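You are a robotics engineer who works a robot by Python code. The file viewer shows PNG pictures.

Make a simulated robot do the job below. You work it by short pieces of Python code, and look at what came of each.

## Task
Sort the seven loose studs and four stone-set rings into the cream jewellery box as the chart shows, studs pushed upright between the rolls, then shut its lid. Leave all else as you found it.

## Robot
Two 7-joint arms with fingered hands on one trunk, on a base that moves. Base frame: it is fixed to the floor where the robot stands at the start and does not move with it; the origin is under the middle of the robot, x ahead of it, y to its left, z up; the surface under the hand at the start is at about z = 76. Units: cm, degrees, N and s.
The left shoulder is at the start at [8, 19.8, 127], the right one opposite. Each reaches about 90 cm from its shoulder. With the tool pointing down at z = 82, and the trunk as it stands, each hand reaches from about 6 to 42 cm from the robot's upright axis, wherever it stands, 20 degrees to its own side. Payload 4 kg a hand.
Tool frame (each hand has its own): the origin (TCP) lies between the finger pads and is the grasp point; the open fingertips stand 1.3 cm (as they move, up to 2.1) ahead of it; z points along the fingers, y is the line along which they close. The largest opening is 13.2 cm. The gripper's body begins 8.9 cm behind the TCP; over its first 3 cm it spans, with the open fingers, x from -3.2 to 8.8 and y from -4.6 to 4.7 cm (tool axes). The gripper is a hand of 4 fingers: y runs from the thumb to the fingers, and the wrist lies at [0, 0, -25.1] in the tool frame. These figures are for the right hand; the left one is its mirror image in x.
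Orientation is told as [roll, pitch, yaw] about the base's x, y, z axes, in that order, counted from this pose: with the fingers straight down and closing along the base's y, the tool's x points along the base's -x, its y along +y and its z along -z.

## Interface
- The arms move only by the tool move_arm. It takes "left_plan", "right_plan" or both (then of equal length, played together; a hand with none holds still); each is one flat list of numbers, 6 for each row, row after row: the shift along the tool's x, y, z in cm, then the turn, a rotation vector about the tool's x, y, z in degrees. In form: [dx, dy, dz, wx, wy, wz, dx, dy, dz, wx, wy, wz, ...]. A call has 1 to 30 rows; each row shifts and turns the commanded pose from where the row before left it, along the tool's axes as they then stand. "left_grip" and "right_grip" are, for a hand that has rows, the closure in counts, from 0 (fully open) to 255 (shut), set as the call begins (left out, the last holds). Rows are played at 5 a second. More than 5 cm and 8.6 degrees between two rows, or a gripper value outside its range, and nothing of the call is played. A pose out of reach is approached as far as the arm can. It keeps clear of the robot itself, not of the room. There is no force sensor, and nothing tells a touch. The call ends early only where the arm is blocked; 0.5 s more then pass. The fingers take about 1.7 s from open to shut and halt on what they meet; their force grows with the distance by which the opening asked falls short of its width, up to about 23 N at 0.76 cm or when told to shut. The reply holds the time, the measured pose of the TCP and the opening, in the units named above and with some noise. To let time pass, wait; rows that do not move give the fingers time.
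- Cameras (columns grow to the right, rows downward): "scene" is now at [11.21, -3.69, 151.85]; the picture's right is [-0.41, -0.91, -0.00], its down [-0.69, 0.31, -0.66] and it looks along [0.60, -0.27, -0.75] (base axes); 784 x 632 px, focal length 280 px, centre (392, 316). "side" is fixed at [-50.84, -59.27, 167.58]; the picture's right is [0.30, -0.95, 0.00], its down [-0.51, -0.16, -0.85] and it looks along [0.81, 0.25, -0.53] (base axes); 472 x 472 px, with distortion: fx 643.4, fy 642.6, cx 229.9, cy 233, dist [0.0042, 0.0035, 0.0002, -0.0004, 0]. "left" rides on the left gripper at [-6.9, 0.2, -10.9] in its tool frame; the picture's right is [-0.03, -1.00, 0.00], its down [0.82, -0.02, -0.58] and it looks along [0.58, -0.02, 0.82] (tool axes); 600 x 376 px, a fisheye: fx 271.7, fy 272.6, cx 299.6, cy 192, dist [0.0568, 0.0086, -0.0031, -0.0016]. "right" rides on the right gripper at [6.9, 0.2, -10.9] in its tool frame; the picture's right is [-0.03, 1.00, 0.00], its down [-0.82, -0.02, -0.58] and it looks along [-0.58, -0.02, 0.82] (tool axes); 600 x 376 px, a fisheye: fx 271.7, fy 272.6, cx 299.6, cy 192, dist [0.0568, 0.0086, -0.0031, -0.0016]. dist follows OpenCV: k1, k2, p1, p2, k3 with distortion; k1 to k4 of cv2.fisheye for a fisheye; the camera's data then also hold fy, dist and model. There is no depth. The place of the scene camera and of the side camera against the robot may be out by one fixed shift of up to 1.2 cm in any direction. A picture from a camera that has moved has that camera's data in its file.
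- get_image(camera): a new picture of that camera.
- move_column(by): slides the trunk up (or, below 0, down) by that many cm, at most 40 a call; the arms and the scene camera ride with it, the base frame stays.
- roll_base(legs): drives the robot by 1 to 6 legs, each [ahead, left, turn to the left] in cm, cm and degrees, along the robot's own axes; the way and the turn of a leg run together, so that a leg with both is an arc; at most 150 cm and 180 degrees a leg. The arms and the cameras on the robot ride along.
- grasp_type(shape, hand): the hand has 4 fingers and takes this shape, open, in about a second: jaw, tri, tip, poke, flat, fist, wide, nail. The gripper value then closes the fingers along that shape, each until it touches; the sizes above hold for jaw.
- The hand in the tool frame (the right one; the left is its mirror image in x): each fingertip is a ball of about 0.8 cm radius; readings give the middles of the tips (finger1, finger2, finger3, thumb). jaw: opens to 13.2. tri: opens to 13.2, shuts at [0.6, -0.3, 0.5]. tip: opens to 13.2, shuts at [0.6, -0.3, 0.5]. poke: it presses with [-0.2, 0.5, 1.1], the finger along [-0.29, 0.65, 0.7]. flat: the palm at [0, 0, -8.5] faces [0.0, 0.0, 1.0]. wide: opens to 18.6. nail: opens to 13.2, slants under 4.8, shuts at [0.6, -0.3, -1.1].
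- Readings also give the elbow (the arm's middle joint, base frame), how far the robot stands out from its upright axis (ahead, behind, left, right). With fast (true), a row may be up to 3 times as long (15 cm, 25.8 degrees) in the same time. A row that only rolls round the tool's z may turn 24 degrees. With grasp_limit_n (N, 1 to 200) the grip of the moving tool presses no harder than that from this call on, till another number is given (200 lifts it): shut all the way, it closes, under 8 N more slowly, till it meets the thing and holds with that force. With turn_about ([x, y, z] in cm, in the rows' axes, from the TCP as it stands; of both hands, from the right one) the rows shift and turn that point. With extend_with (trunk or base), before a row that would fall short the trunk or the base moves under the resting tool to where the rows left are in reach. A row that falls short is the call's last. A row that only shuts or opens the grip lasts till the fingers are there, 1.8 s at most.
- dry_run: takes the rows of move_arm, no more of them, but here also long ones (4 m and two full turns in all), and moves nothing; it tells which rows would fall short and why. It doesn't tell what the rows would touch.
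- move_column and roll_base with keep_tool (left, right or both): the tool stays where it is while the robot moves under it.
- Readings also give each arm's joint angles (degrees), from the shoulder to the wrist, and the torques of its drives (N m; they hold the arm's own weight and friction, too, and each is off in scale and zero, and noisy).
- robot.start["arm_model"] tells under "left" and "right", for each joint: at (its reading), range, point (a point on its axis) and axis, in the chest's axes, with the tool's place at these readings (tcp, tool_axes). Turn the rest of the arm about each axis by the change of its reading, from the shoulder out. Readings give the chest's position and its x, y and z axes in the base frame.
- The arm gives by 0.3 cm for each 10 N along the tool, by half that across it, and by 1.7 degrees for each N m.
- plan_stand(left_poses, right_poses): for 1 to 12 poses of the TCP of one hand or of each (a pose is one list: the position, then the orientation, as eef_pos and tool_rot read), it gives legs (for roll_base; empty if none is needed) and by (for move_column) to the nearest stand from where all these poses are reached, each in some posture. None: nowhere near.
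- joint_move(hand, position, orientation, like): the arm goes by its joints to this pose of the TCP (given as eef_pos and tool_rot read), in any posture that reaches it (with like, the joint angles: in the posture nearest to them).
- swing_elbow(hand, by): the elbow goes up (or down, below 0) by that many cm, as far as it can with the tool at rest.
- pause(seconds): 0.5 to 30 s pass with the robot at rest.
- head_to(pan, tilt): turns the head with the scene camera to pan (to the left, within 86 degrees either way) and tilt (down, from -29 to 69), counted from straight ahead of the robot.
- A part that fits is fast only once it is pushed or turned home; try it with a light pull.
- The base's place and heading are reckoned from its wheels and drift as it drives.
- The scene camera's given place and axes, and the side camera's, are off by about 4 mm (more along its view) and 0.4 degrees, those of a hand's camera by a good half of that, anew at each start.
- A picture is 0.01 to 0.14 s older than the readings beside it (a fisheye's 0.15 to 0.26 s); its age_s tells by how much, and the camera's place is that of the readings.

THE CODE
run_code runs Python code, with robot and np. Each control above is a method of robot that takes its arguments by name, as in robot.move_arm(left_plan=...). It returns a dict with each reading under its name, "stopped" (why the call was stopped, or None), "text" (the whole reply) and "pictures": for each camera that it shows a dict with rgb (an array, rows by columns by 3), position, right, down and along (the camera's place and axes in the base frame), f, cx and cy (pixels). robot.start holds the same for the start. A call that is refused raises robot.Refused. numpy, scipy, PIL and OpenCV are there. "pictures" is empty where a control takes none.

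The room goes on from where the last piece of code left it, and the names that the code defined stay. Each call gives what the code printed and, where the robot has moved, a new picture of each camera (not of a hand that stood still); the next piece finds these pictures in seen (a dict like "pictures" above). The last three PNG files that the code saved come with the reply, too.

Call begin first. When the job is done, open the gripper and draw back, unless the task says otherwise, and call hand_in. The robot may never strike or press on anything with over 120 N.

Request:
begin()

```text
The code runs in /workdir/runs/start0.
time_s: 0.0
left_eef_pos: [45.51, -5.41, 86.38]
left_tool_rot: [0.1, 0.1, 0.0]
left_width: 13.17
left_shape: jaw
left_fingertips: [[-1.81, 7.4, 0.5], [1.79, 7.35, 0.51], [1.83, -7.46, 0.51], [-1.77, -7.48, 0.46]]
left_joint angles: [-33.8, 7.3, 36.5, 73.9, 107.3, 162.2, -128.8]
left_joint torques: [0.03, 13.02, 10.74, 6.05, 0.0, 0.01, -0.11]
left_elbow: [21.57, 10.74, 100.83]
right_eef_pos: [37.12, -37.71, 92.65]
right_tool_rot: [0.2, 0.1, 0.0]
right_width: 13.17
right_shape: jaw
right_fingertips: [[1.76, 7.38, 0.58], [-1.8, 7.39, 0.5], [-1.87, -7.42, 0.57], [1.78, -7.43, 0.5]]
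right_joint angles: [31.8, -37.4, 91.2, 64.3, 105.8, 163.9, -16.0]
right_joint torques: [-1.0, 6.87, 15.86, 6.21, -0.01, -0.03, 0.06]
right_elbow: [12.52, -22.27, 106.48]
trunk travel left (down, up): [-67.9, 16.1]
robot x, y, heading: [-0.26, -0.22, 0.3]
stands out: [55.1, 27.5, 29.1, 46.1]
chest position: [0.31, -0.11, 126.99]
chest axes: [[1.0, 0.0, -0.0017], [0.0, 1.0, 0.001], [0.0017, -0.001, 1.0]]
head pan, tilt: [-23.9, 48.6]
at 0 s; pictures: scene, right, left, side
```

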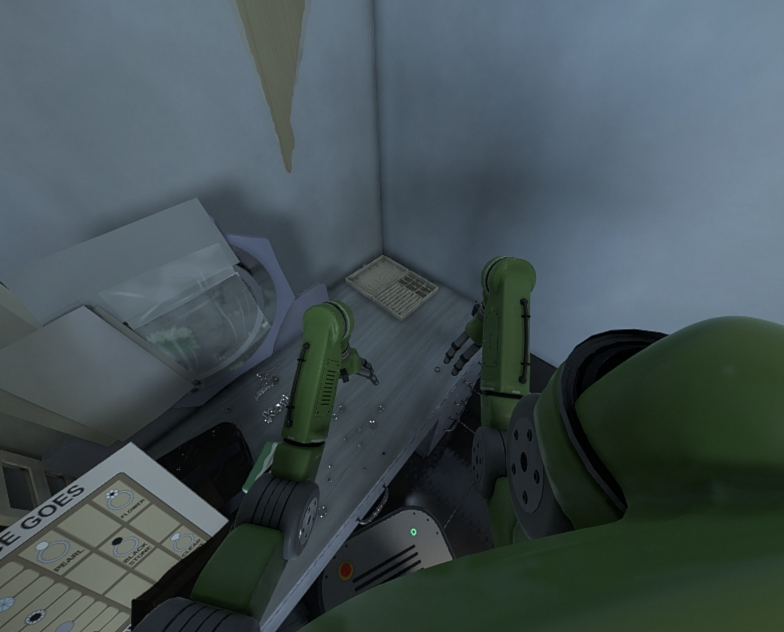

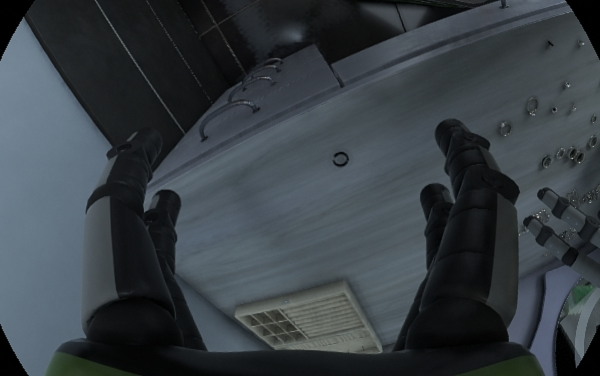

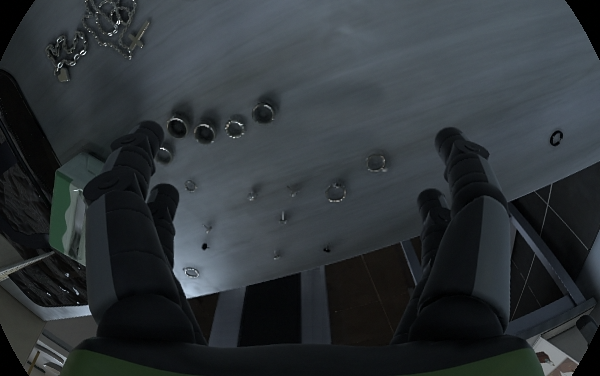

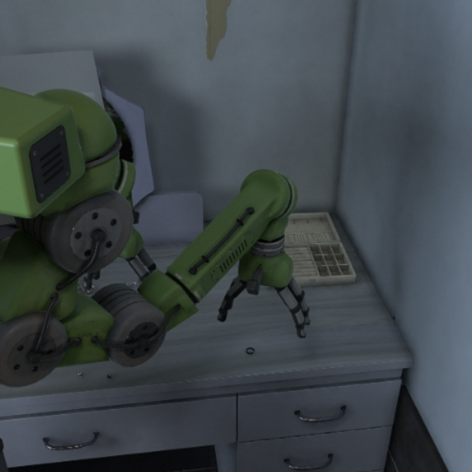

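```python
import numpy as np, cv2, os, json
from PIL import Image
print(os.getcwd())
s=robot.start
print(s.keys())
print(json.dumps(s['arm_model'],default=lambda o: o.tolist() if hasattr(o,'tolist') else str(o)))
for k,p in s['pictures'].items():
    print(k,{a:b for a,b in p.items() if a!='rgb'})
def up(img,box=None,scale=2,name='a.png',gamma=0.7):
    a=img
    if box is not None:
        a=a[box[1]:box[3],box[0]:box[2]]
    a=(255*(a/255.0)**gamma).astype(np.uint8)
    a=cv2.resize(a,None,fx=scale,fy=scale,interpolation=cv2.INTER_CUBIC)
    Image.fromarray(a).save(name)
up(s['pictures']['left']['rgb'],None,2.5,'a.png')
up(s['pictures']['scene']['rgb'],(0,200,500,632),3,'b.png')
```

```text
/workdir/runs/start0
dict_keys(['stopped', 'text', 'time_s', 'left_eef_pos', 'left_tool_rot', 'left_width', 'left_shape', 'left_fingertips', 'left_joint angles', 'left_joint torques', 'left_elbow', 'right_eef_pos', 'right_tool_rot', 'right_width', 'right_shape', 'right_fingertips', 'right_joint angles', 'right_joint torques', 'right_elbow', 'trunk travel left (down, up)', 'robot x, y, heading', 'stands out', 'chest position', 'chest axes', 'head pan, tilt', 'pictures', 'arm_model'])
{"left": {"at": [-33.82, 7.29, 36.53, 73.86, 107.32, 162.25, -128.85], "range": [[-107.0, 107.0], [-66.0, 124.0], [-26.0, 95.0], [2.0, 147.0], [-164.0, 164.0], [-164.0, 164.0], [-172.0, 172.0]], "point": [[7.77, 19.9, 10.01], [7.79, 19.89, 0.01], [9.58, 18.68, -16.65], [21.42, 10.75, -26.24], [29.99, 5.01, -24.88], [45.24, -5.2, -15.2], [45.26, -5.21, -22.2]], "axis": [[-0.0017, 0.001, 1.0], [-0.5565, -0.8308, -0.0001], [-0.5565, -0.8308, -0.0001], [-0.5565, -0.8308, -0.0001], [-0.7349, 0.4924, -0.4663], [-0.5444, 0.6749, 0.4981], [-0.0024, 0.0012, 1.0]], "slides": [false, false, false, false, false, false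, false], "tcp": [45.3, -5.23, -40.34], "tool_axes": [[-1.0, -0.0001, -0.0024], [-0.0001, 1.0, -0.0012], [0.0024, -0.0012, -1.0]]}, "right": {"at": [31.79, -37.44, 91.18, 64.34, 105.83, 163.87, -15.97], "range": [[-107.0, 107.0], [-66.0, 124.0], [-26.0, 95.0], [2.0, 147.0], [-164.0, 164.0], [-164.0, 164.0], [-172.0, 172.0]], "point": [[7.77, -19.61, 10.05], [7.79, -19.62, 0.05], [-0.87, -14.26, -13.31], [12.46, -22.52, -20.3], [21.22, -27.95, -18.86], [36.77, -37.59, -9.06], [36.78, -37.59, -16.06]], "axis": [[0.0017, -0.001, -1.0], [-0.5269, -0.8499, 0.0], [-0.5269, -0.8499, 0.0], [-0.5269, -0.8499, 0.0], [0.7491, -0.4643, 0.4725], [0.8337, -0.2388, -0.4979], [0.0024, -0.0012, -1.0]], "slides": [false, false, false, false, false, false, false], "tcp": [36.83, -37.61, -34.19], "tool_axes": [[-1.0, 0.0, -0.0024], [0.0, 1.0, -0.0012], [0.0024, -0.0012, -1.0]]}}
scene {'position': array([ 11.21,  -3.69, 151.85]), 'right': array([-4.056e-01, -9.141e-01, -3.000e-04]), 'down': array([-0.687 ,  0.3051, -0.6595]), 'along': array([ 0.6029, -0.2673, -0.7517]), 'f': 280.4, 'cx': 392.0, 'cy': 316.0, 'age_s': 0.034}
right {'position': array([ 30.24, -37.51, 103.37]), 'right': array([0.0248, 0.9997, 0.0019]), 'down': array([ 0.8165, -0.0213,  0.5769]), 'along': array([ 0.5767, -0.0128, -0.8168]), 'f': 271.7, 'cx': 299.6, 'cy': 192.0, 'fy': 272.6, 'dist': array([ 0.0568,  0.0086, -0.0031, -0.0016]), 'model': 'fisheye', 'age_s': 0.198}
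left {'position': array([52.41, -5.34, 97.42]), 'right': array([ 0.0261, -0.9997, -0.0011]), 'down': array([-0.8158, -0.022 ,  0.578 ]), 'along': array([-0.5778, -0.0142, -0.8161]), 'f': 271.7, 'cx': 299.6, 'cy': 192.0, 'fy': 272.6, 'dist': array([ 0.0568,  0.0086, -0.0031, -0.0016]), 'model': 'fisheye', 'age_s': 0.162}
side {'position': array([-50.84, -59.27, 167.58]), 'right': array([ 0.297 , -0.9549,  0.    ]), 'down': array([-0.505 , -0.1571, -0.8487]), 'along': array([ 0.8104,  0.252 , -0.5289]), 'f': 643.4, 'cx': 229.9, 'cy': 233.0, 'fy': 642.6, 'dist': array([ 0.0042,  0.0035,  0.0002, -0.0004,  0.    ]), 'model': 'radial', 'age_s': 0.06}
at 0 s; pictures: a.png, b.png
```

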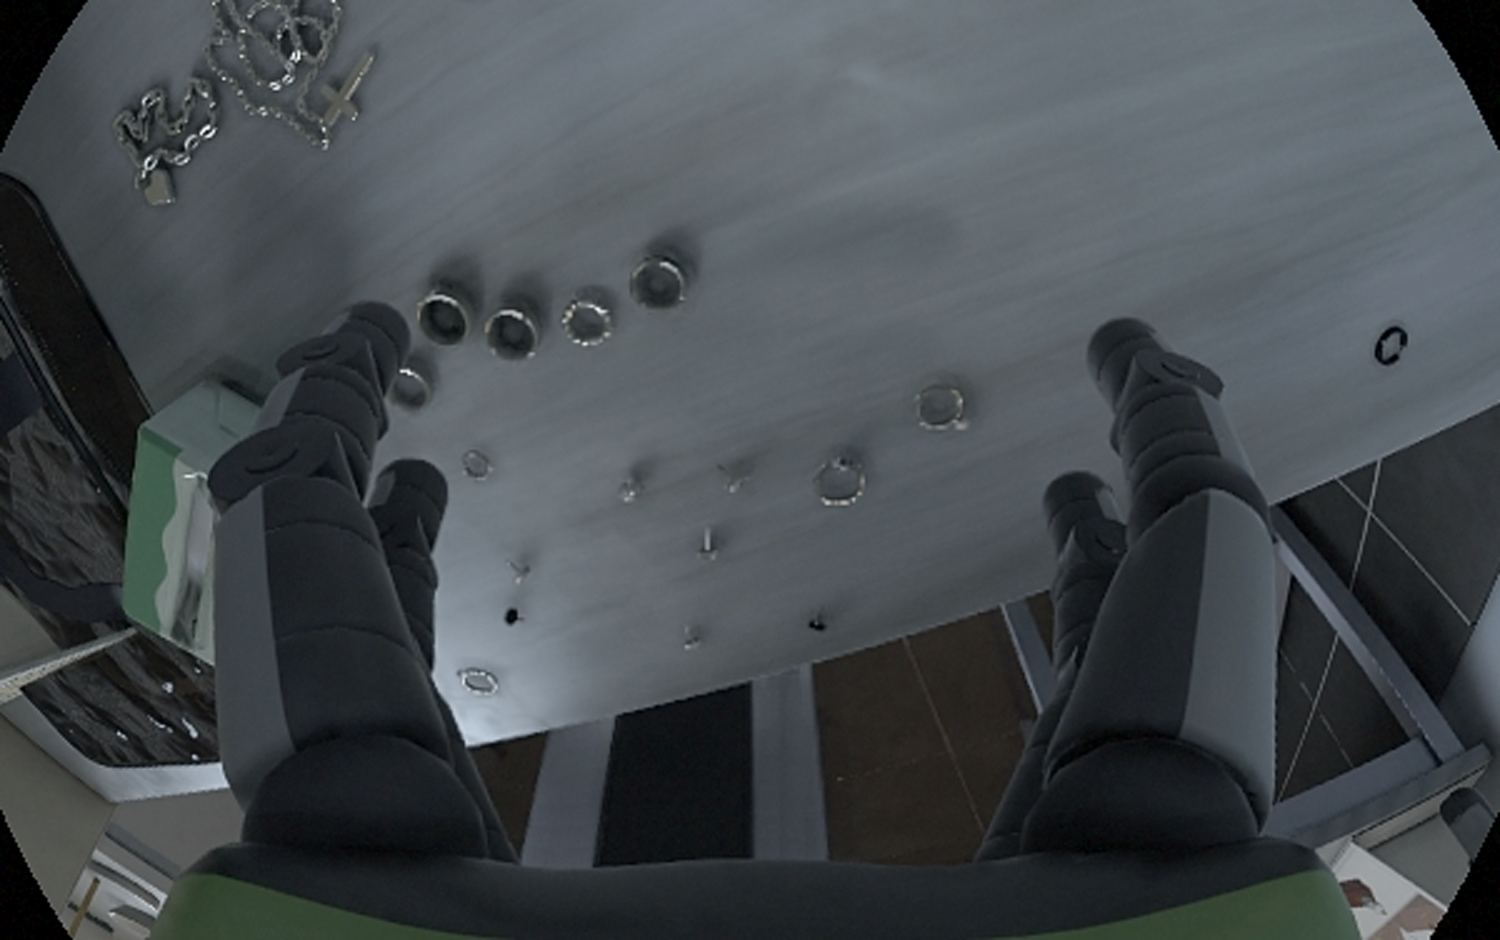

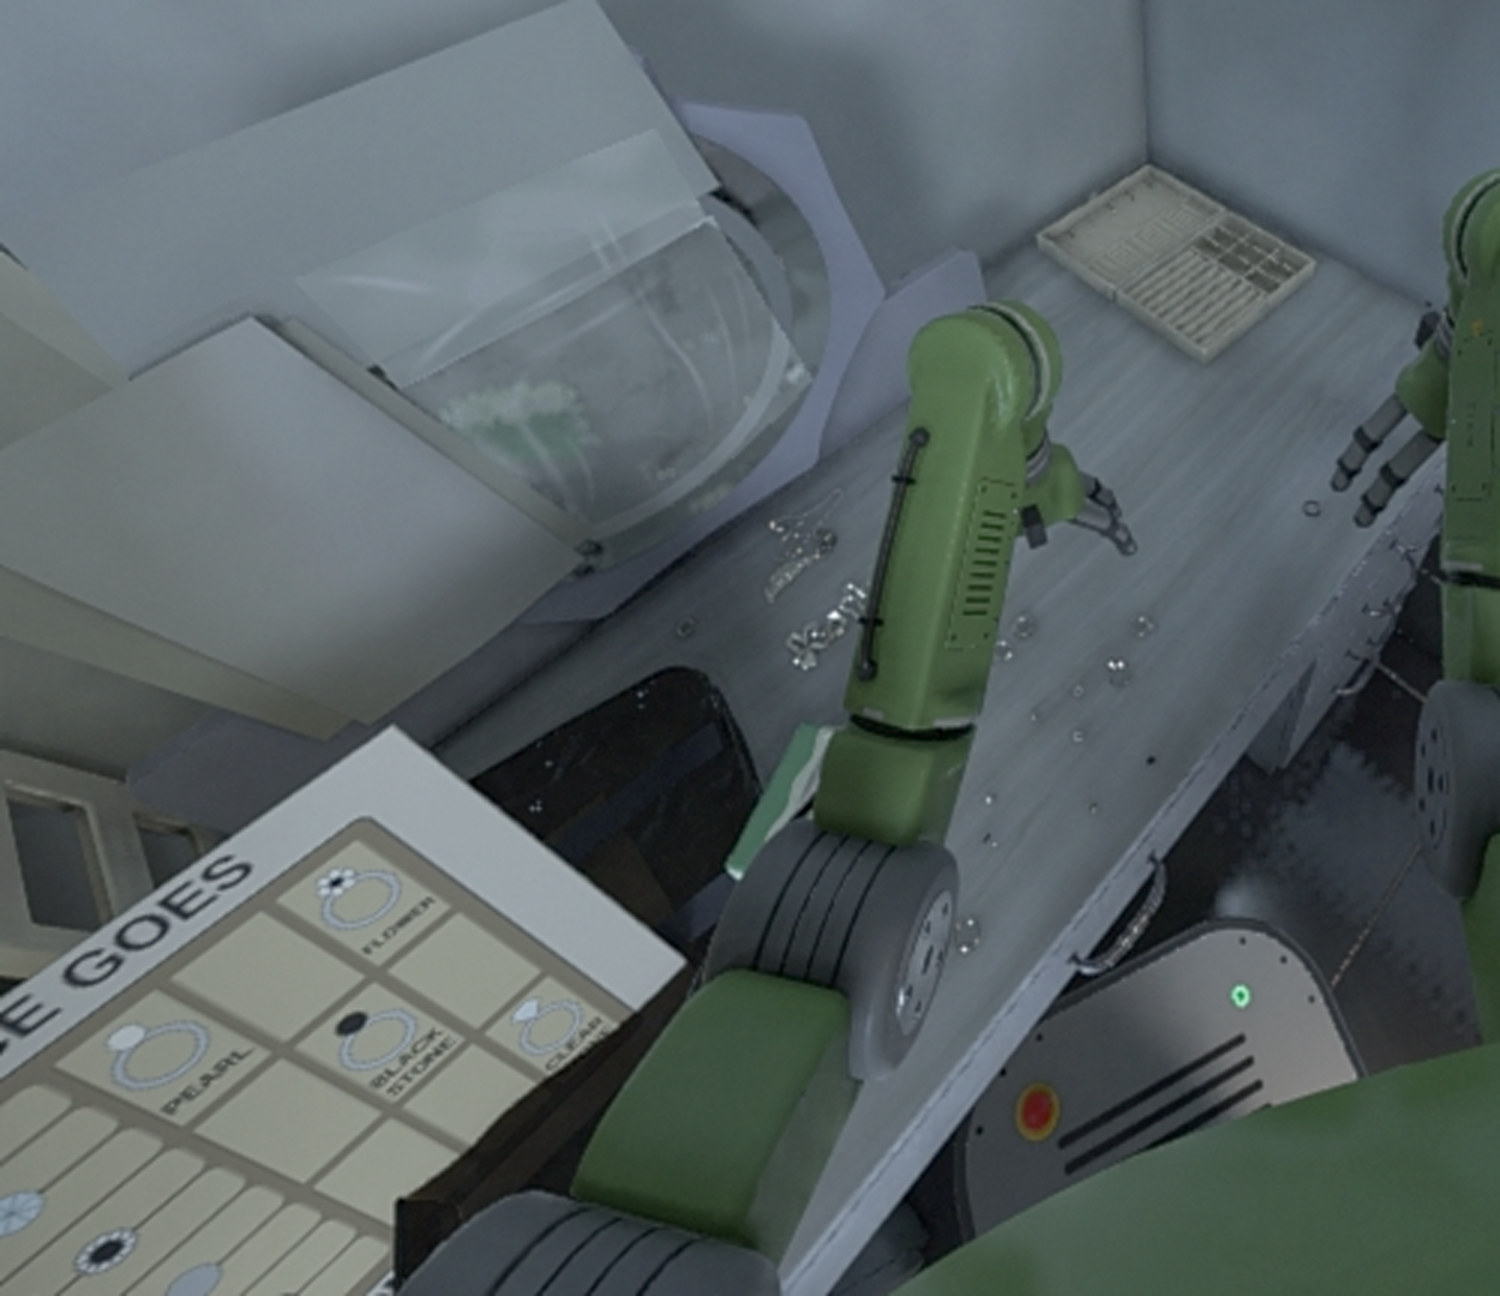

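```python
r=robot.head_to(pan=45,tilt=45)
print(r['text'])
p=robot.get_image(camera='scene')
print(p.keys(), p['pictures'].keys())
up(p['pictures']['scene']['rgb'],None,2,'a.png')
```

```text
time_s: 1.8
left_eef_pos: [45.69, -5.54, 86.49]
left_tool_rot: [0.1, 0.1, 0.0]
left_width: 13.17
left_shape: jaw
left_fingertips: [[-1.81, 7.4, 0.5], [1.79, 7.35, 0.51], [1.83, -7.46, 0.51], [-1.77, -7.48, 0.46]]
left_joint angles: [-33.9, 7.4, 36.6, 73.6, 107.2, 162.4, -128.9]
left_joint torques: [-0.21, 13.28, 10.71, 6.08, -0.07, 0.01, -0.13]
left_elbow: [21.57, 10.74, 100.83]
right_eef_pos: [37.13, -37.68, 92.67]
right_tool_rot: [0.2, 0.1, 0.0]
right_width: 13.17
right_shape: jaw
right_fingertips: [[1.76, 7.38, 0.58], [-1.8, 7.39, 0.5], [-1.87, -7.42, 0.57], [1.78, -7.43, 0.5]]
right_joint angles: [31.8, -37.5, 91.4, 64.1, 105.8, 164.0, -16.0]
right_joint torques: [-0.9, 6.79, 15.88, 6.14, -0.05, -0.03, 0.07]
right_elbow: [12.89, -22.5, 107.03]
trunk travel left (down, up): [-67.9, 16.1]
robot x, y, heading: [-0.26, -0.22, 0.3]
stands out: [55.1, 27.5, 29.1, 46.1]
chest position: [0.32, -0.11, 126.99]
chest axes: [[1.0, 0.0, -0.0017], [0.0, 1.0, 0.001], [0.0017, -0.001, 1.0]]
head pan, tilt: [45.0, 45.1]
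dict_keys(['stopped', 'text', 'taken', 'pictures']) dict_keys(['scene'])
at 2 s; pictures: scene, side, a.png
```

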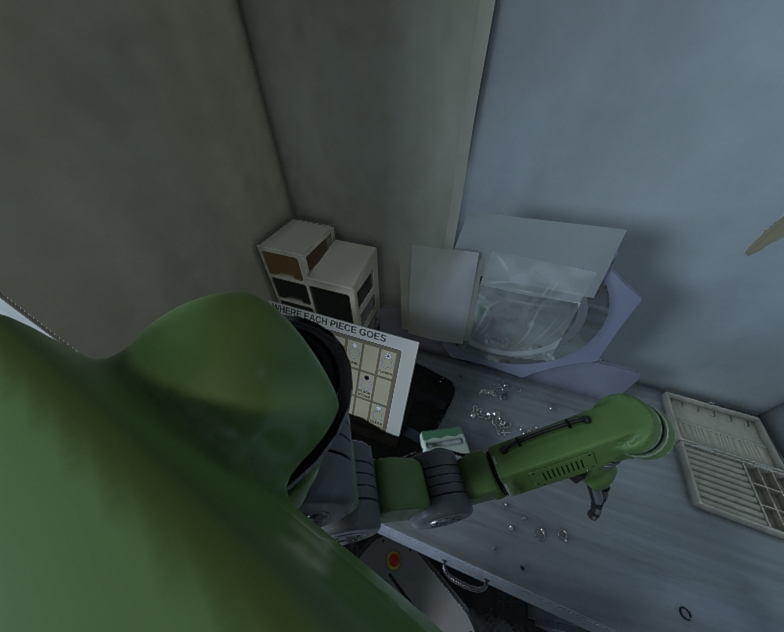

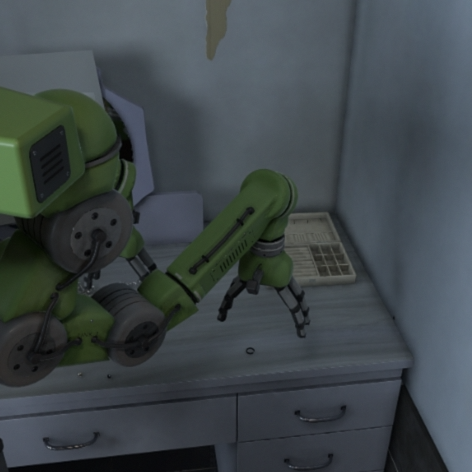

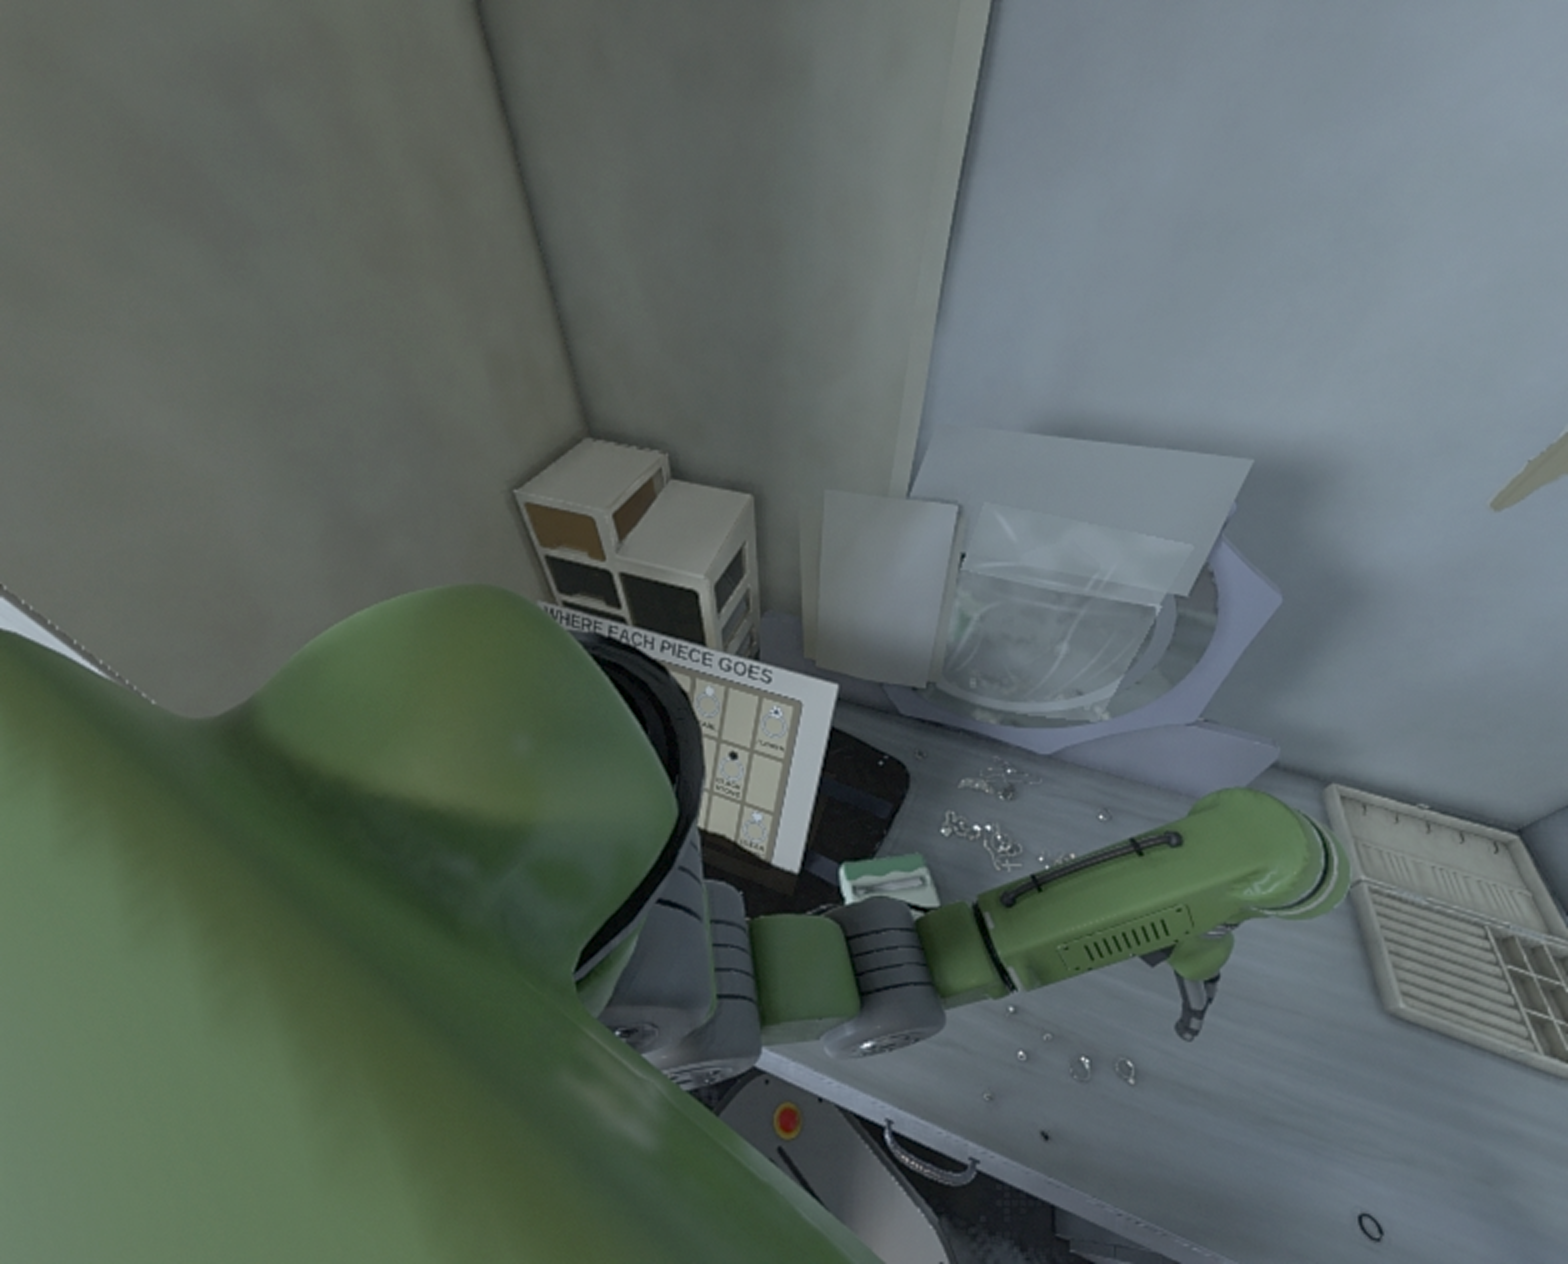

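```python
from scipy.spatial.transform import Rotation as Rot, Slerp
np.set_printoptions(precision=2,suppress=True,linewidth=160)
R0=np.diag([-1.,1,-1])
def rpy2R(rpy): return Rot.from_euler('xyz',rpy,degrees=True).as_matrix()@R0
def R2rpy(R): return Rot.from_matrix(R@R0.T).as_euler('xyz',degrees=True)
def camR(c):
    M=np.array([c['right'],c['down'],c['along']],float).T
    u,_,vt=np.linalg.svd(M); return u@vt
def ray_cam(c,uv):
    uv=np.atleast_2d(np.array(uv,float))
    fy=c.get('fy',c['f'])
    x=(uv[:,0]-c['cx'])/c['f']; y=(uv[:,1]-c['cy'])/fy
    if c.get('model')=='fisheye':
        k=c['dist']; td=np.hypot(x,y); th=td.copy()
        for _ in range(20):
            f=th*(1+k[0]*th**2+k[1]*th**4+k[2]*th**6+k[3]*th**8)-td
            df=1+3*k[0]*th**2+5*k[1]*th**4+7*k[2]*th**6+9*k[3]*th**8
            th=th-f/df
        s=np.sin(th)/np.maximum(td,1e-9)
        d=np.stack([x*s,y*s,np.cos(th)],1)
    else:
        d=np.stack([x,y,np.ones_like(x)],1); d/=np.linalg.norm(d,axis=1)[:,None]
    return d
def ray(c,uv): return ray_cam(c,uv)@camR(c).T
def hit(c,uv,z=76):
    d=ray(c,uv); o=np.array(c['position'],float)
    t=(z-o[2])/d[:,2]; P=o+d*t[:,None]
    return P[0] if np.ndim(uv)==1 else P
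def proj_cam(c,Q):
    fy=c.get('fy',c['f'])
    if c.get('model')=='fisheye':
        k=c['dist']; r=np.hypot(Q[...,0],Q[...,1]); th=np.arctan2(r,Q[...,2])
        td=th*(1+k[0]*th**2+k[1]*th**4+k[2]*th**6+k[3]*th**8)
        s=td/np.maximum(r,1e-9)
        return np.stack([c['cx']+c['f']*Q[...,0]*s,c['cy']+fy*Q[...,1]*s],-1)
    return np.stack([c['cx']+c['f']*Q[...,0]/Q[...,2],c['cy']+fy*Q[...,1]/Q[...,2]],-1)
def proj(c,P):
    return proj_cam(c,(np.array(P,float)-np.array(c['position']))@camR(c))
def tri(obs):
    A=np.zeros((3,3));b=np.zeros(3)
    for c,uv in obs:
        d=ray(c,uv)[0];M=np.eye(3)-np.outer(d,d);A+=M;b+=M@np.array(c['position'])
    P=np.linalg.solve(A,b)
    return P,[np.round(proj(c,P)-np.array(uv),1).tolist() for c,uv in obs]
S0=robot.start['pictures']; S1=p['pictures']['scene']
print('box corners',hit(S0['scene'],[[346,280],[383,256],[438,288],[402,319]],78))
print('ring',tri([(S0['scene'],(437,369.5)),(S0['right'],(340,159)),(S0['left'],(556,138)),(S0['side'],(250,350.5))]))
print('desk front',hit(S0['scene'],[[262,626],[465,370]],76))
print('chart TR',tri([(S0['scene'],(131,442)),(S1,(419,342))]))
print('chart BR',tri([(S0['scene'],(229,521)),(S1,(399,436))]))
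print(S1['position'])
for n,uv in dict(r1=(376,162),r2=(336,192),r3=(191,272),r4=(191,186),r5=(164,155),s1=(251,196),s2=(293,191),s3=(283,218),s4=(276,255),s5=(327,249),s6=(208,229),s7=(205,246)).items():
    print(n,hit(S0['left'],uv,76))
```

```text
box corners [[ 95.1  -21.02  78.  ]
 [103.49 -40.37  78.  ]
 [ 76.35 -51.89  78.  ]
 [ 67.77 -32.56  78.  ]]
ring (array([ 45.43, -33.53,  76.65]), [[-0.8, 2.4], [-2.4, 5.6], [3.8, 1.0], [-0.6, 1.3]])
desk front [[ 12.82  21.6   76.  ]
 [ 42.71 -42.23  76.  ]]
chart TR (array([45.38, 32.82, 98.92]), [[-0.5, -1.0], [-0.4, 0.7]])
chart BR (array([32.48, 26.77, 74.95]), [[-0.5, -1.3], [-0.6, 1.0]])
[  9.67   6.25 152.42]
r1 [ 40.79 -12.63  76.  ]
r2 [37.34 -9.24 76.  ]
r3 [23.81  8.44 76.  ]
r4 [37.68  5.11 76.  ]
r5 [41.17  7.22 76.  ]
s1 [36.63 -0.94 76.  ]
s2 [37.34 -5.07 76.  ]
s3 [33.9  -4.07 76.  ]
s4 [28.1  -3.17 76.  ]
s5 [29.3  -9.08 76.  ]
s6 [31.93  4.36 76.  ]
s7 [29.13  5.3  76.  ]
at 2 s; pictures: none, as the robot has not moved
```

```python
ST={}
def upd(r):
    for k,v in r.items():
        if k not in('pictures','text'): ST[k]=v
    if r.get('stopped'): print('STOPPED:',r['stopped'])
    return r
upd(r)
def pose(h): return np.array(ST[h+'_eef_pos'],float), rpy2R(ST[h+'_tool_rot'])
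def rows_between(p0,Ra,p1,Rb,step=3.0,astep=6.0,n=None):
    ang=np.degrees(np.linalg.norm(Rot.from_matrix(Ra.T@Rb).as_rotvec()))
    if n is None: n=max(1,int(np.ceil(np.linalg.norm(p1-p0)/step)),int(np.ceil(ang/astep)))
    rv=Rot.from_matrix(Ra.T@Rb).as_rotvec()/n
    rows=[];Rp=Ra
    for i in range(n):
        rows.append(list(Rp.T@((p1-p0)/n))+list(np.degrees(rv)))
        Rp=Rp@Rot.from_rotvec(rv).as_matrix()
    return rows
def flat(rows): return [float(x) for r_ in rows for x in r_]
def play(h,rows,grip=None,**kw):
    r=None
    for i in range(0,len(rows),30):
        a={h+'_plan':flat(rows[i:i+30])}
        if grip is not None: a[h+'_grip']=grip
        r=upd(robot.move_arm(**a,**kw))
        if r.get('stopped'): break
    return r
def dry(h,p1,R1,**kw):
    p0,Ra=pose(h)
    rows=rows_between(p0,Ra,np.array(p1,float),R1,step=10,astep=15)
    r=robot.dry_run(**{h+'_plan':flat(rows)},**kw)
    return r['text']
def goto(h,p1,R1=None,step=3.0,astep=6.0,grip=None,**kw):
    p0,Ra=pose(h)
    if R1 is None: R1=Ra
    return play(h,rows_between(p0,Ra,np.array(p1,float),R1,step,astep),grip,**kw)
def show(h=None):
    for h in ([h] if h else ['left','right']):
        print(h,ST[h+'_eef_pos'],ST[h+'_tool_rot'],'w',ST[h+'_width'],'q',ST[h+'_joint angles'],'elb',ST[h+'_elbow'])
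def img(cam): return robot.get_image(camera=cam)['pictures'][cam]
print(dry('left',[40,-5,105],rpy2R([0,0,0])))
for yaw in (-90,-120,-60):
    print(yaw,dry('left',[22,22,104],rpy2R([0,0,yaw])))
```

```text
left hand would fall short: row 2 (row 2: joint 3, 6 at its end (1 is at the shoulder); short by 7.2 cm and 0.0 degrees; the last pose is in reach with the trunk moved by 10.0 cm; with extend_with the robot looks for a place from which the rows are in reach)
left fingertips at the last pose, as now bent (base frame): [[41.6, 2.7, 104.5], [38.0, 2.7, 104.5], [38.0, -12.1, 104.5], [41.6, -12.1, 104.5]]
-90 left hand would fall short: row 3, 4, 5, 6 (row 3: joint 3, 6, 7 at its end (1 is at the shoulder); short by 4.5 cm and 10.0 degrees; no clear posture reaches the last pose from here; it does with the base 7.1 cm ahead and 7.1 to the left and the trunk moved by 15.0; with extend_with the robot looks for a place from which the rows are in reach)
left fingertips at the last pose, as now bent (base frame): [[29.2, 20.5, 103.5], [29.2, 24.1, 103.4], [14.4, 24.1, 103.4], [14.4, 20.5, 103.4]]
-120 left hand would fall short: row 3, 4, 5, 6, 7, 8 (row 3: joint 3, 7 at its end (1 is at the shoulder); short by 1.0 cm and 3.0 degrees; no clear posture reaches the last pose from here; it does with the base 7.1 cm ahead and 7.1 to the left and the trunk moved by 15.0; with extend_with the robot looks for a place from which the rows are in reach)
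left fingertips at the last pose, as now bent (base frame): [[27.3, 17.0, 103.5], [29.1, 20.1, 103.5], [16.3, 27.5, 103.4], [14.5, 24.4, 103.4]]
-60 left hand would fall short: row 3, 4, 5 (row 3: joint 3, 6 at its end (1 is at the shoulder); short by 8.4 cm and 12.0 degrees; no clear posture reaches the last pose from here; it does with the base 7.1 cm ahead and 7.1 to the left and the trunk moved by 15.0; with extend_with the robot looks for a place from which the rows are in reach)
left fingertips at the last pose, as now bent (base frame): [[29.1, 24.4, 103.4], [27.3, 27.5, 103.4], [14.5, 20.1, 103.4], [16.3, 17.0, 103.4]]
at 2 s; pictures: scene, side
```

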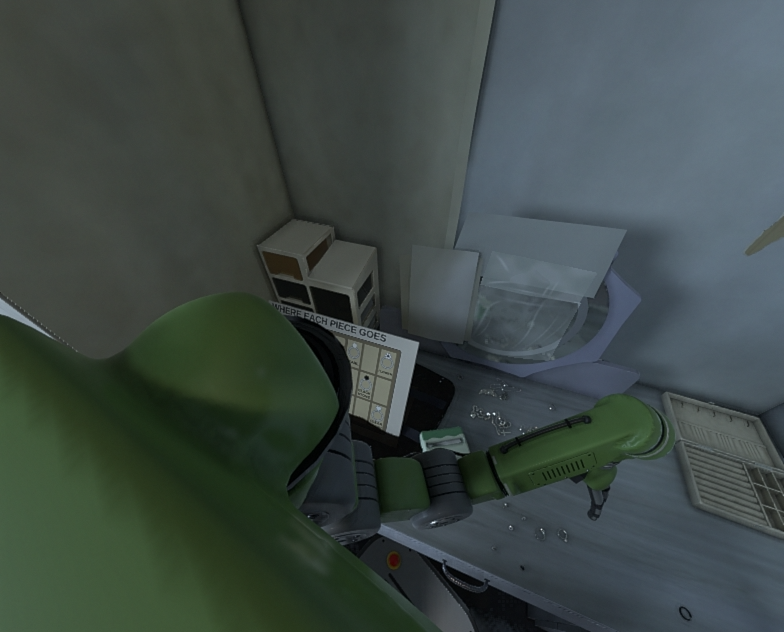

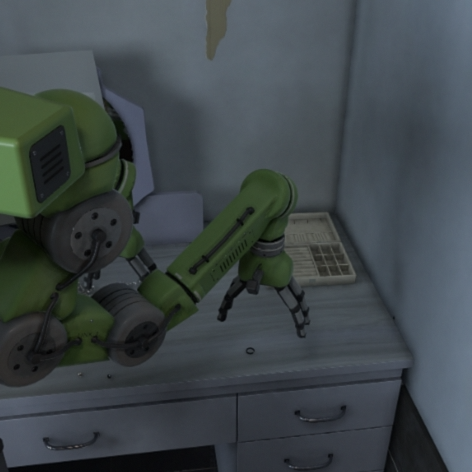

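```python
from scipy.optimize import least_squares
AM=robot.start['arm_model']
def rotm(a,t):
    K=np.array([[0,-a[2],a[1]],[a[2],0,-a[0]],[-a[1],a[0],0]])
    return np.eye(3)+np.sin(t)*K+(1-np.cos(t))*K@K
_M={h:dict(at=np.array(AM[h]['at']),rng=np.array(AM[h]['range']),pt=np.array(AM[h]['point']),ax=np.array([np.array(a)/np.linalg.norm(a) for a in AM[h]['axis']]),tcp=np.array(AM[h]['tcp']),R=np.array(AM[h]['tool_axes']).T) for h in ('left','right')}
def fk_chest(h,q,pts=False):
    m=_M[h];R=np.eye(3);t=np.zeros(3);P=[];A=[]
    for i in range(7):
        P.append(R@m['pt'][i]+t);A.append(R@m['ax'][i])
        Ri=rotm(m['ax'][i],np.radians(q[i]-m['at'][i]))
        t=t+R@(m['pt'][i]-Ri@m['pt'][i]);R=R@Ri
    if pts: return R@m['tcp']+t,R@m['R'],np.array(P),np.array(A)
    return R@m['tcp']+t,R@m['R']
def chest(): return np.array(ST['chest position'],float),np.array(ST['chest axes'],float).T
def mkchest(x,y,z,hd): return np.array([x,y,z],float),Rot.from_euler('z',hd,degrees=True).as_matrix()
def fk(h,q,ch=None):
    cp,cR=ch or chest(); p_,R_=fk_chest(h,q); return cp+cR@p_,cR@R_
def ik(h,p,R,ch=None,q0=None,margin=3,iters=120):
    cp,cR=ch or chest(); m=_M[h]
    pt=cR.T@(np.array(p,float)-cp);Rt=cR.T@R
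    lo=m['rng'][:,0]+margin;hi=m['rng'][:,1]-margin
    q=np.clip(np.array(q0 if q0 is not None else ST[h+'_joint angles'],float),lo,hi)
    for it in range(iters):
        p_,R_,P,A=fk_chest(h,q,True)
        e=np.r_[pt-p_,15*Rot.from_matrix(Rt@R_.T).as_rotvec()]
        if np.linalg.norm(e)<0.02: break
        J=np.vstack([np.cross(A,p_-P).T,15*A.T])
        act=np.ones(7,bool)
        for _ in range(3):
            Ja=J*act
            dq=np.degrees(Ja.T@np.linalg.solve(Ja@Ja.T+0.5*np.eye(6),e))
            bad=((q>=hi-1e-6)&(dq>0))|((q<=lo+1e-6)&(dq<0))
            if not (bad&act).any(): break
            act&=~bad
        dq*=min(1,15/max(1e-9,np.abs(dq).max()))
        q=np.clip(q+dq,lo,hi)
    return q,np.linalg.norm(e)
def ik_all(h,p,R,ch=None,n=12,margin=3,seed=0):
    rs=np.random.RandomState(seed);m=_M[h];out=[]
    for i in range(n):
        q0=rs.uniform(m['rng'][:,0],m['rng'][:,1])
        q0[0]=rs.uniform(-40,40)
        q,e=ik(h,p,R,ch,q0,margin,60)
        if e<0.05: out.append(q)
    return out
for h in('left','right'):
    print(fk(h,ST[h+'_joint angles'])[0],ST[h+'_eef_pos'])
    for q in ([0]*7,[0,0,0,90,0,0,0],[0,90,0,2,0,0,0]):
        p_,R_,P,A=fk_chest(h,q,True);print(q,p_,'\n',P.T,'\n',R_)
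```

```text
[45.53 -5.37 86.58] [45.69, -5.54, 86.49]
[0, 0, 0, 0, 0, 0, 0] [  7.95  19.79 -89.23] 
 [[  7.77   7.79   7.81  11.45   7.86   7.9    7.91]
 [ 19.9   19.89  19.86  19.85  19.84  19.81  19.8 ]
 [ 10.01   0.01 -16.79 -33.58 -43.34 -64.09 -71.09]] 
 [[-0.  1.  0.]
 [ 1.  0. -0.]
 [-0.  0. -1.]]
[0, 0, 0, 90, 0, 0, 0] [ 67.11  19.85 -37.08] 
 [[  7.77   7.79   7.81  11.45  21.22  41.97  48.97]
 [ 19.9   19.89  19.86  19.85  19.84  19.84  19.84]
 [ 10.01   0.01 -16.79 -33.58 -37.17 -37.13 -37.11]] 
 [[-0. -0.  1.]
 [ 1.  0.  0.]
 [-0.  1.  0.]]
[0, 90, 0, 2, 0, 0, 0] [97.12 19.89  2.11] 
 [[ 7.77  7.79 24.59 41.38 51.26 72.   78.99]
 [19.9  19.89 19.88 19.89 19.88 19.88 19.88]
 [10.01  0.01  0.03  3.67  0.43  1.19  1.45]] 
 [[-0.   -0.04  1.  ]
 [ 1.    0.    0.  ]
 [-0.    1.    0.04]]
[ 37.08 -37.65  92.71] [37.13, -37.68, 92.67]
[0, 0, 0, 0, 0, 0, 0] [  7.96 -19.72 -89.18] 
 [[  7.77   7.79   7.82  11.45   7.87   7.91   7.93]
 [-19.61 -19.62 -19.64 -19.66 -19.67 -19.69 -19.69]
 [ 10.05   0.05 -16.75 -33.53 -43.3  -64.05 -71.05]] 
 [[ 0.  1.  0.]
 [ 1. -0. -0.]
 [-0.  0. -1.]]
[0, 0, 0, 90, 0, 0, 0] [ 67.11 -19.67 -37.02] 
 [[  7.77   7.79   7.82  11.45  21.22  41.98  48.98]
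 [-19.61 -19.62 -19.64 -19.66 -19.66 -19.67 -19.66]
 [ 10.05   0.05 -16.75 -33.53 -37.11 -37.07 -37.05]] 
 [[ 0. -0.  1.]
 [ 1.  0. -0.]
 [-0.  1.  0.]]
[0, 90, 0, 2, 0, 0, 0] [ 97.11 -19.63   2.17] 
 [[  7.77   7.79  24.59  41.37  51.26  72.    78.99]
 [-19.61 -19.62 -19.63 -19.62 -19.63 -19.63 -19.63]
 [ 10.05   0.05   0.08   3.72   0.47   1.24   1.5 ]] 
 [[ 0.   -0.04  1.  ]
 [ 1.    0.   -0.  ]
 [-0.    1.    0.04]]
at 2 s; pictures: none, as the robot has not moved
```

```python
upd(robot.move_column(by=12))
ims=[]
LOOK=[]
for pan,tilt in ((-85,55),(0,60),(85,50)):
    upd(robot.head_to(pan=pan,tilt=tilt)); c=img('scene'); LOOK.append(c)
up(LOOK[0]['rgb'],None,1.3,'a.png');up(LOOK[1]['rgb'],None,2,'b.png')
show()
```

```text
left [45.58, -5.45, 98.5] [0.1, 0.1, 0.0] w 13.17 q [-33.8, 6.3, 39.3, 71.9, 107.7, 161.9, -128.5] elb [21.65, 10.4, 113.02]
right [37.22, -37.91, 104.5] [0.2, 0.1, 0.0] w 13.17 q [31.9, -37.9, 92.8, 63.1, 106.2, 163.5, -15.7] elb [12.84, -22.44, 118.6]
at 10 s; pictures: scene, right, left, side, a.png, b.png
```

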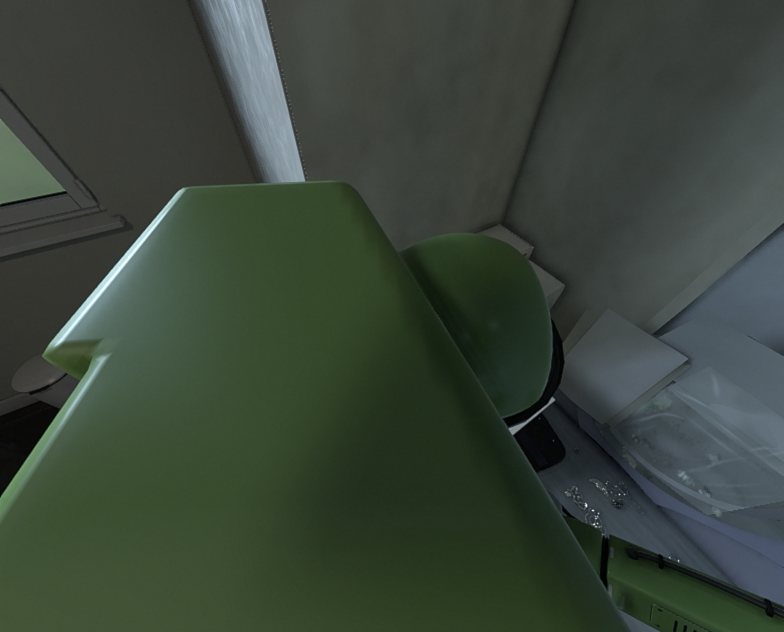

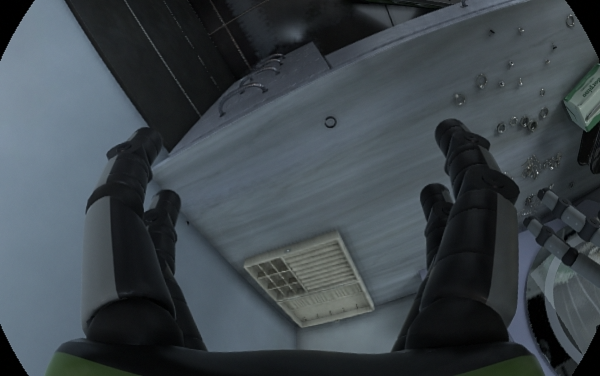

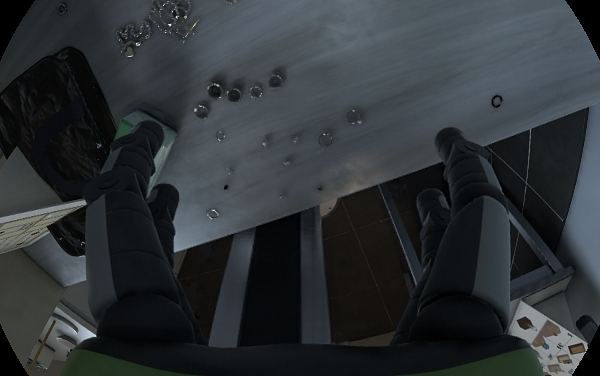

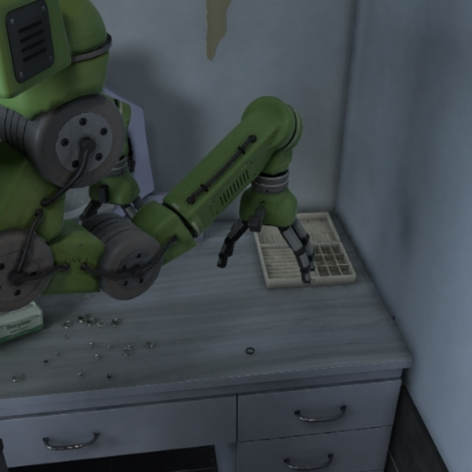

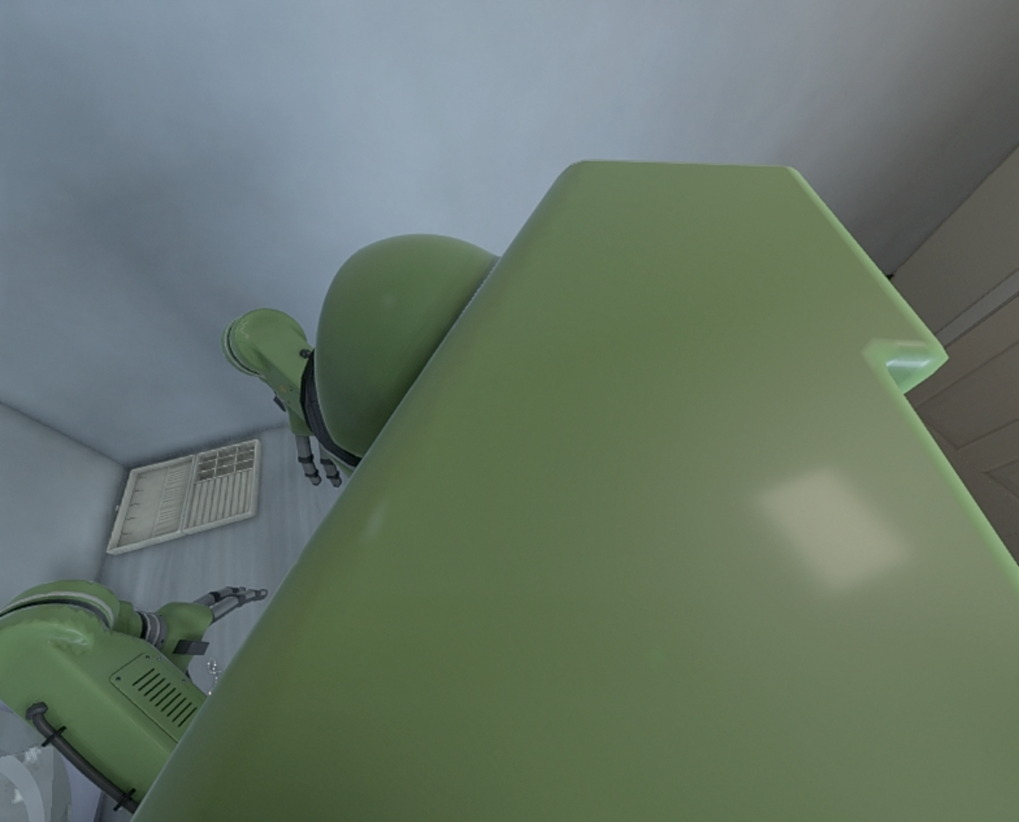

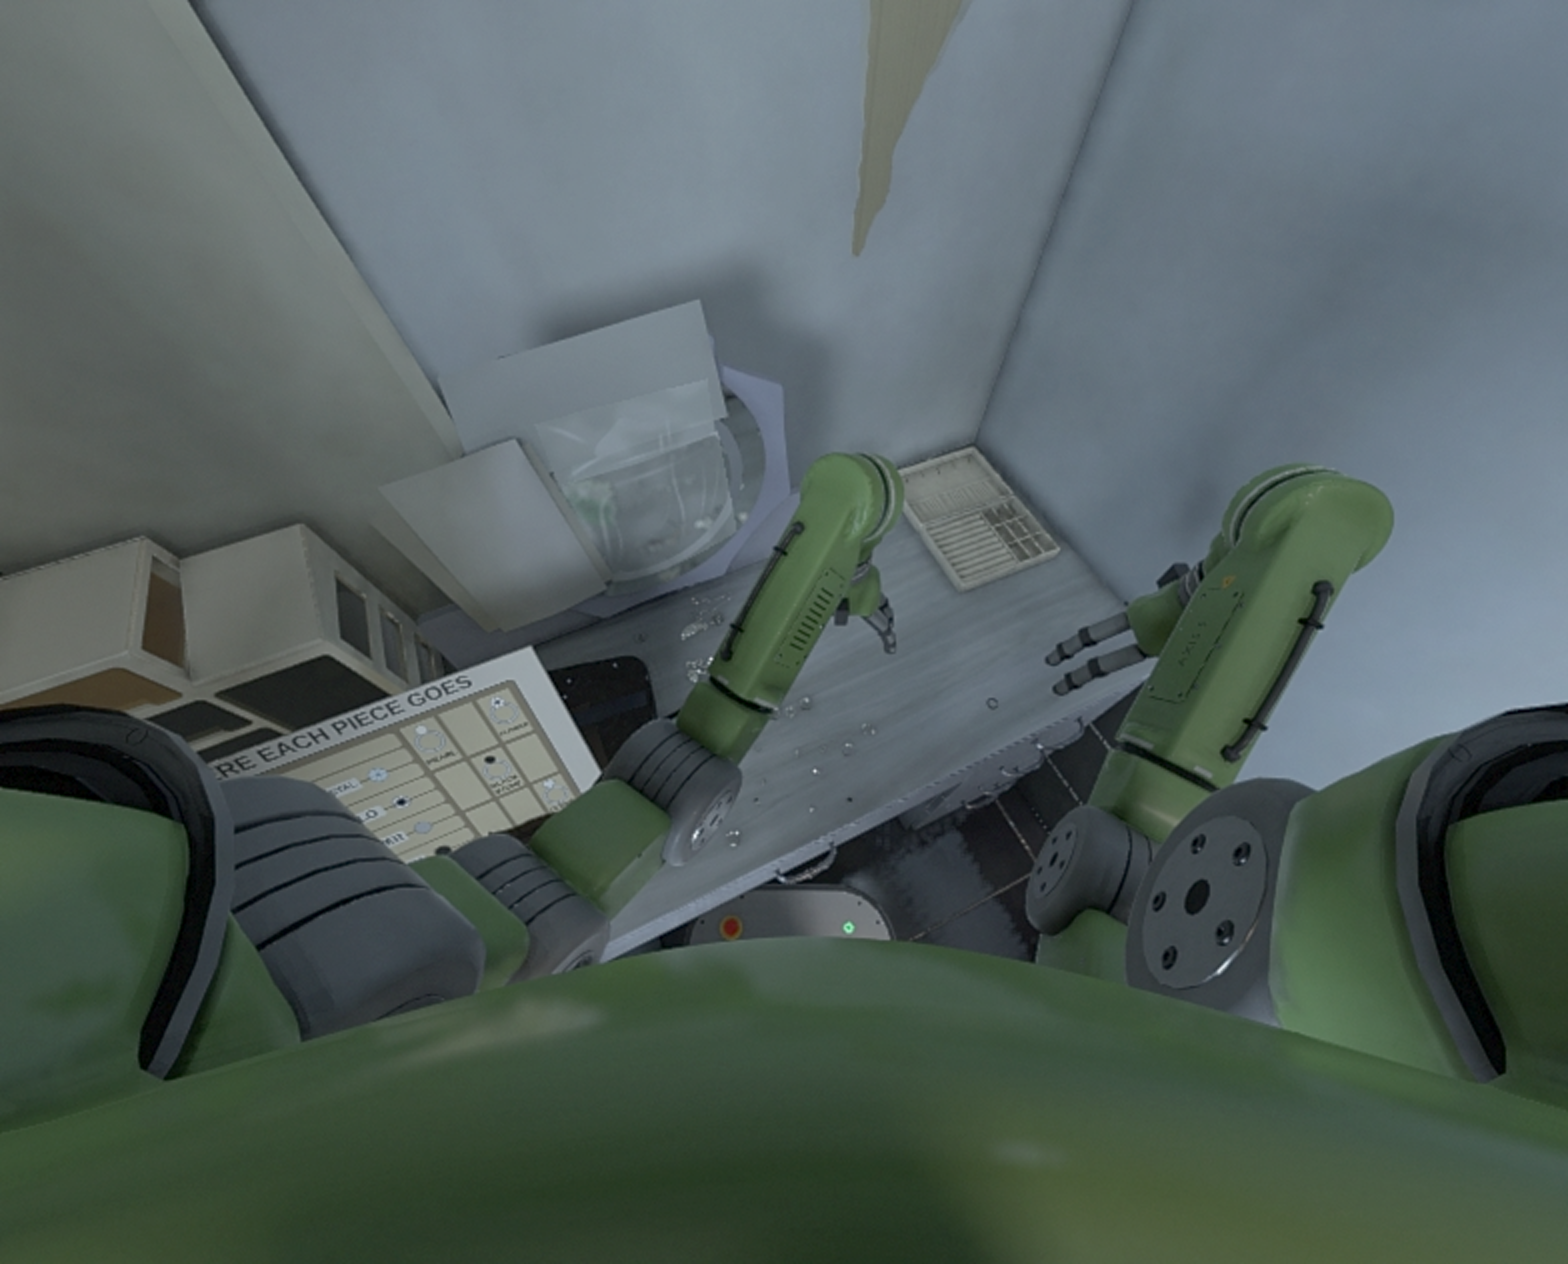

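```python
L=seen['left'];Rr=seen['right'];SD=seen['side']
DY=25.0
nU=np.array([np.cos(np.radians(DY)),np.sin(np.radians(DY)),0]);nV=np.array([-nU[1],nU[0],0])
def uvz(P): P=np.array(P);return np.stack([P@nU,P@nV,P[...,2]],-1)
up(L['rgb'],(300,140,600,376),4,'a.png',0.5)
for uv in [(380,185),(412,270),(497,165),(555,272),(510,190)]:
    print(uv,uvz(hit(L,uv,0)))
print('floor wall',uvz(hit(L,[(585,130),(570,230)],0)))
print('desk front right',uvz(hit(SD,[(414,361),(0,398),(333,212),(372,275)],76)))
print('desk front',uvz(hit(L,[(176,251),(320,206),(440,163),(590,105)],76)))
print('desk front',uvz(hit(Rr,[(157,160),(330,78),(440,22)],76)))
print('base front',uvz(hit(LOOK[1],[(345,465),(365,443),(420,442),(445,465)],25)))
print('wall right', uvz(hit(Rr,[(50,30),(140,125)],0)))
```

```text
(380, 185) [-37.69 -34.13   0.  ]
(412, 270) [-115.1   -40.01    0.  ]
(497, 165) [-51.4  -99.67  -0.  ]
(555, 272) [-206.   -180.52    0.  ]
(510, 190) [ -73.36 -109.7     0.  ]
floor wall [[ -51.47 -167.95    0.  ]
 [-144.89 -178.63   -0.  ]]
desk front right [[ 20.48 -82.55  76.  ]
 [ 21.39  -0.56  76.  ]
 [ 81.75 -82.52  76.  ]
 [ 50.65 -83.68  76.  ]]
desk front [[ 20.22  10.07  76.  ]
 [ 19.83 -19.38  76.  ]
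 [ 20.07 -39.01  76.  ]
 [ 20.53 -70.54  76.  ]]
desk front [[ 18.96 -78.84  76.  ]
 [ 20.59 -46.58  76.  ]
 [ 19.07 -28.48  76.  ]]
base front [[ 22.38  11.9   25.  ]
 [ 26.78   0.78  25.  ]
 [ 16.73 -21.69  25.  ]
 [  4.11 -27.2   25.  ]]
wall right [[ -54.37 -148.19    0.  ]
 [  13.7  -135.25    0.  ]]
at 10 s; pictures: a.png
```

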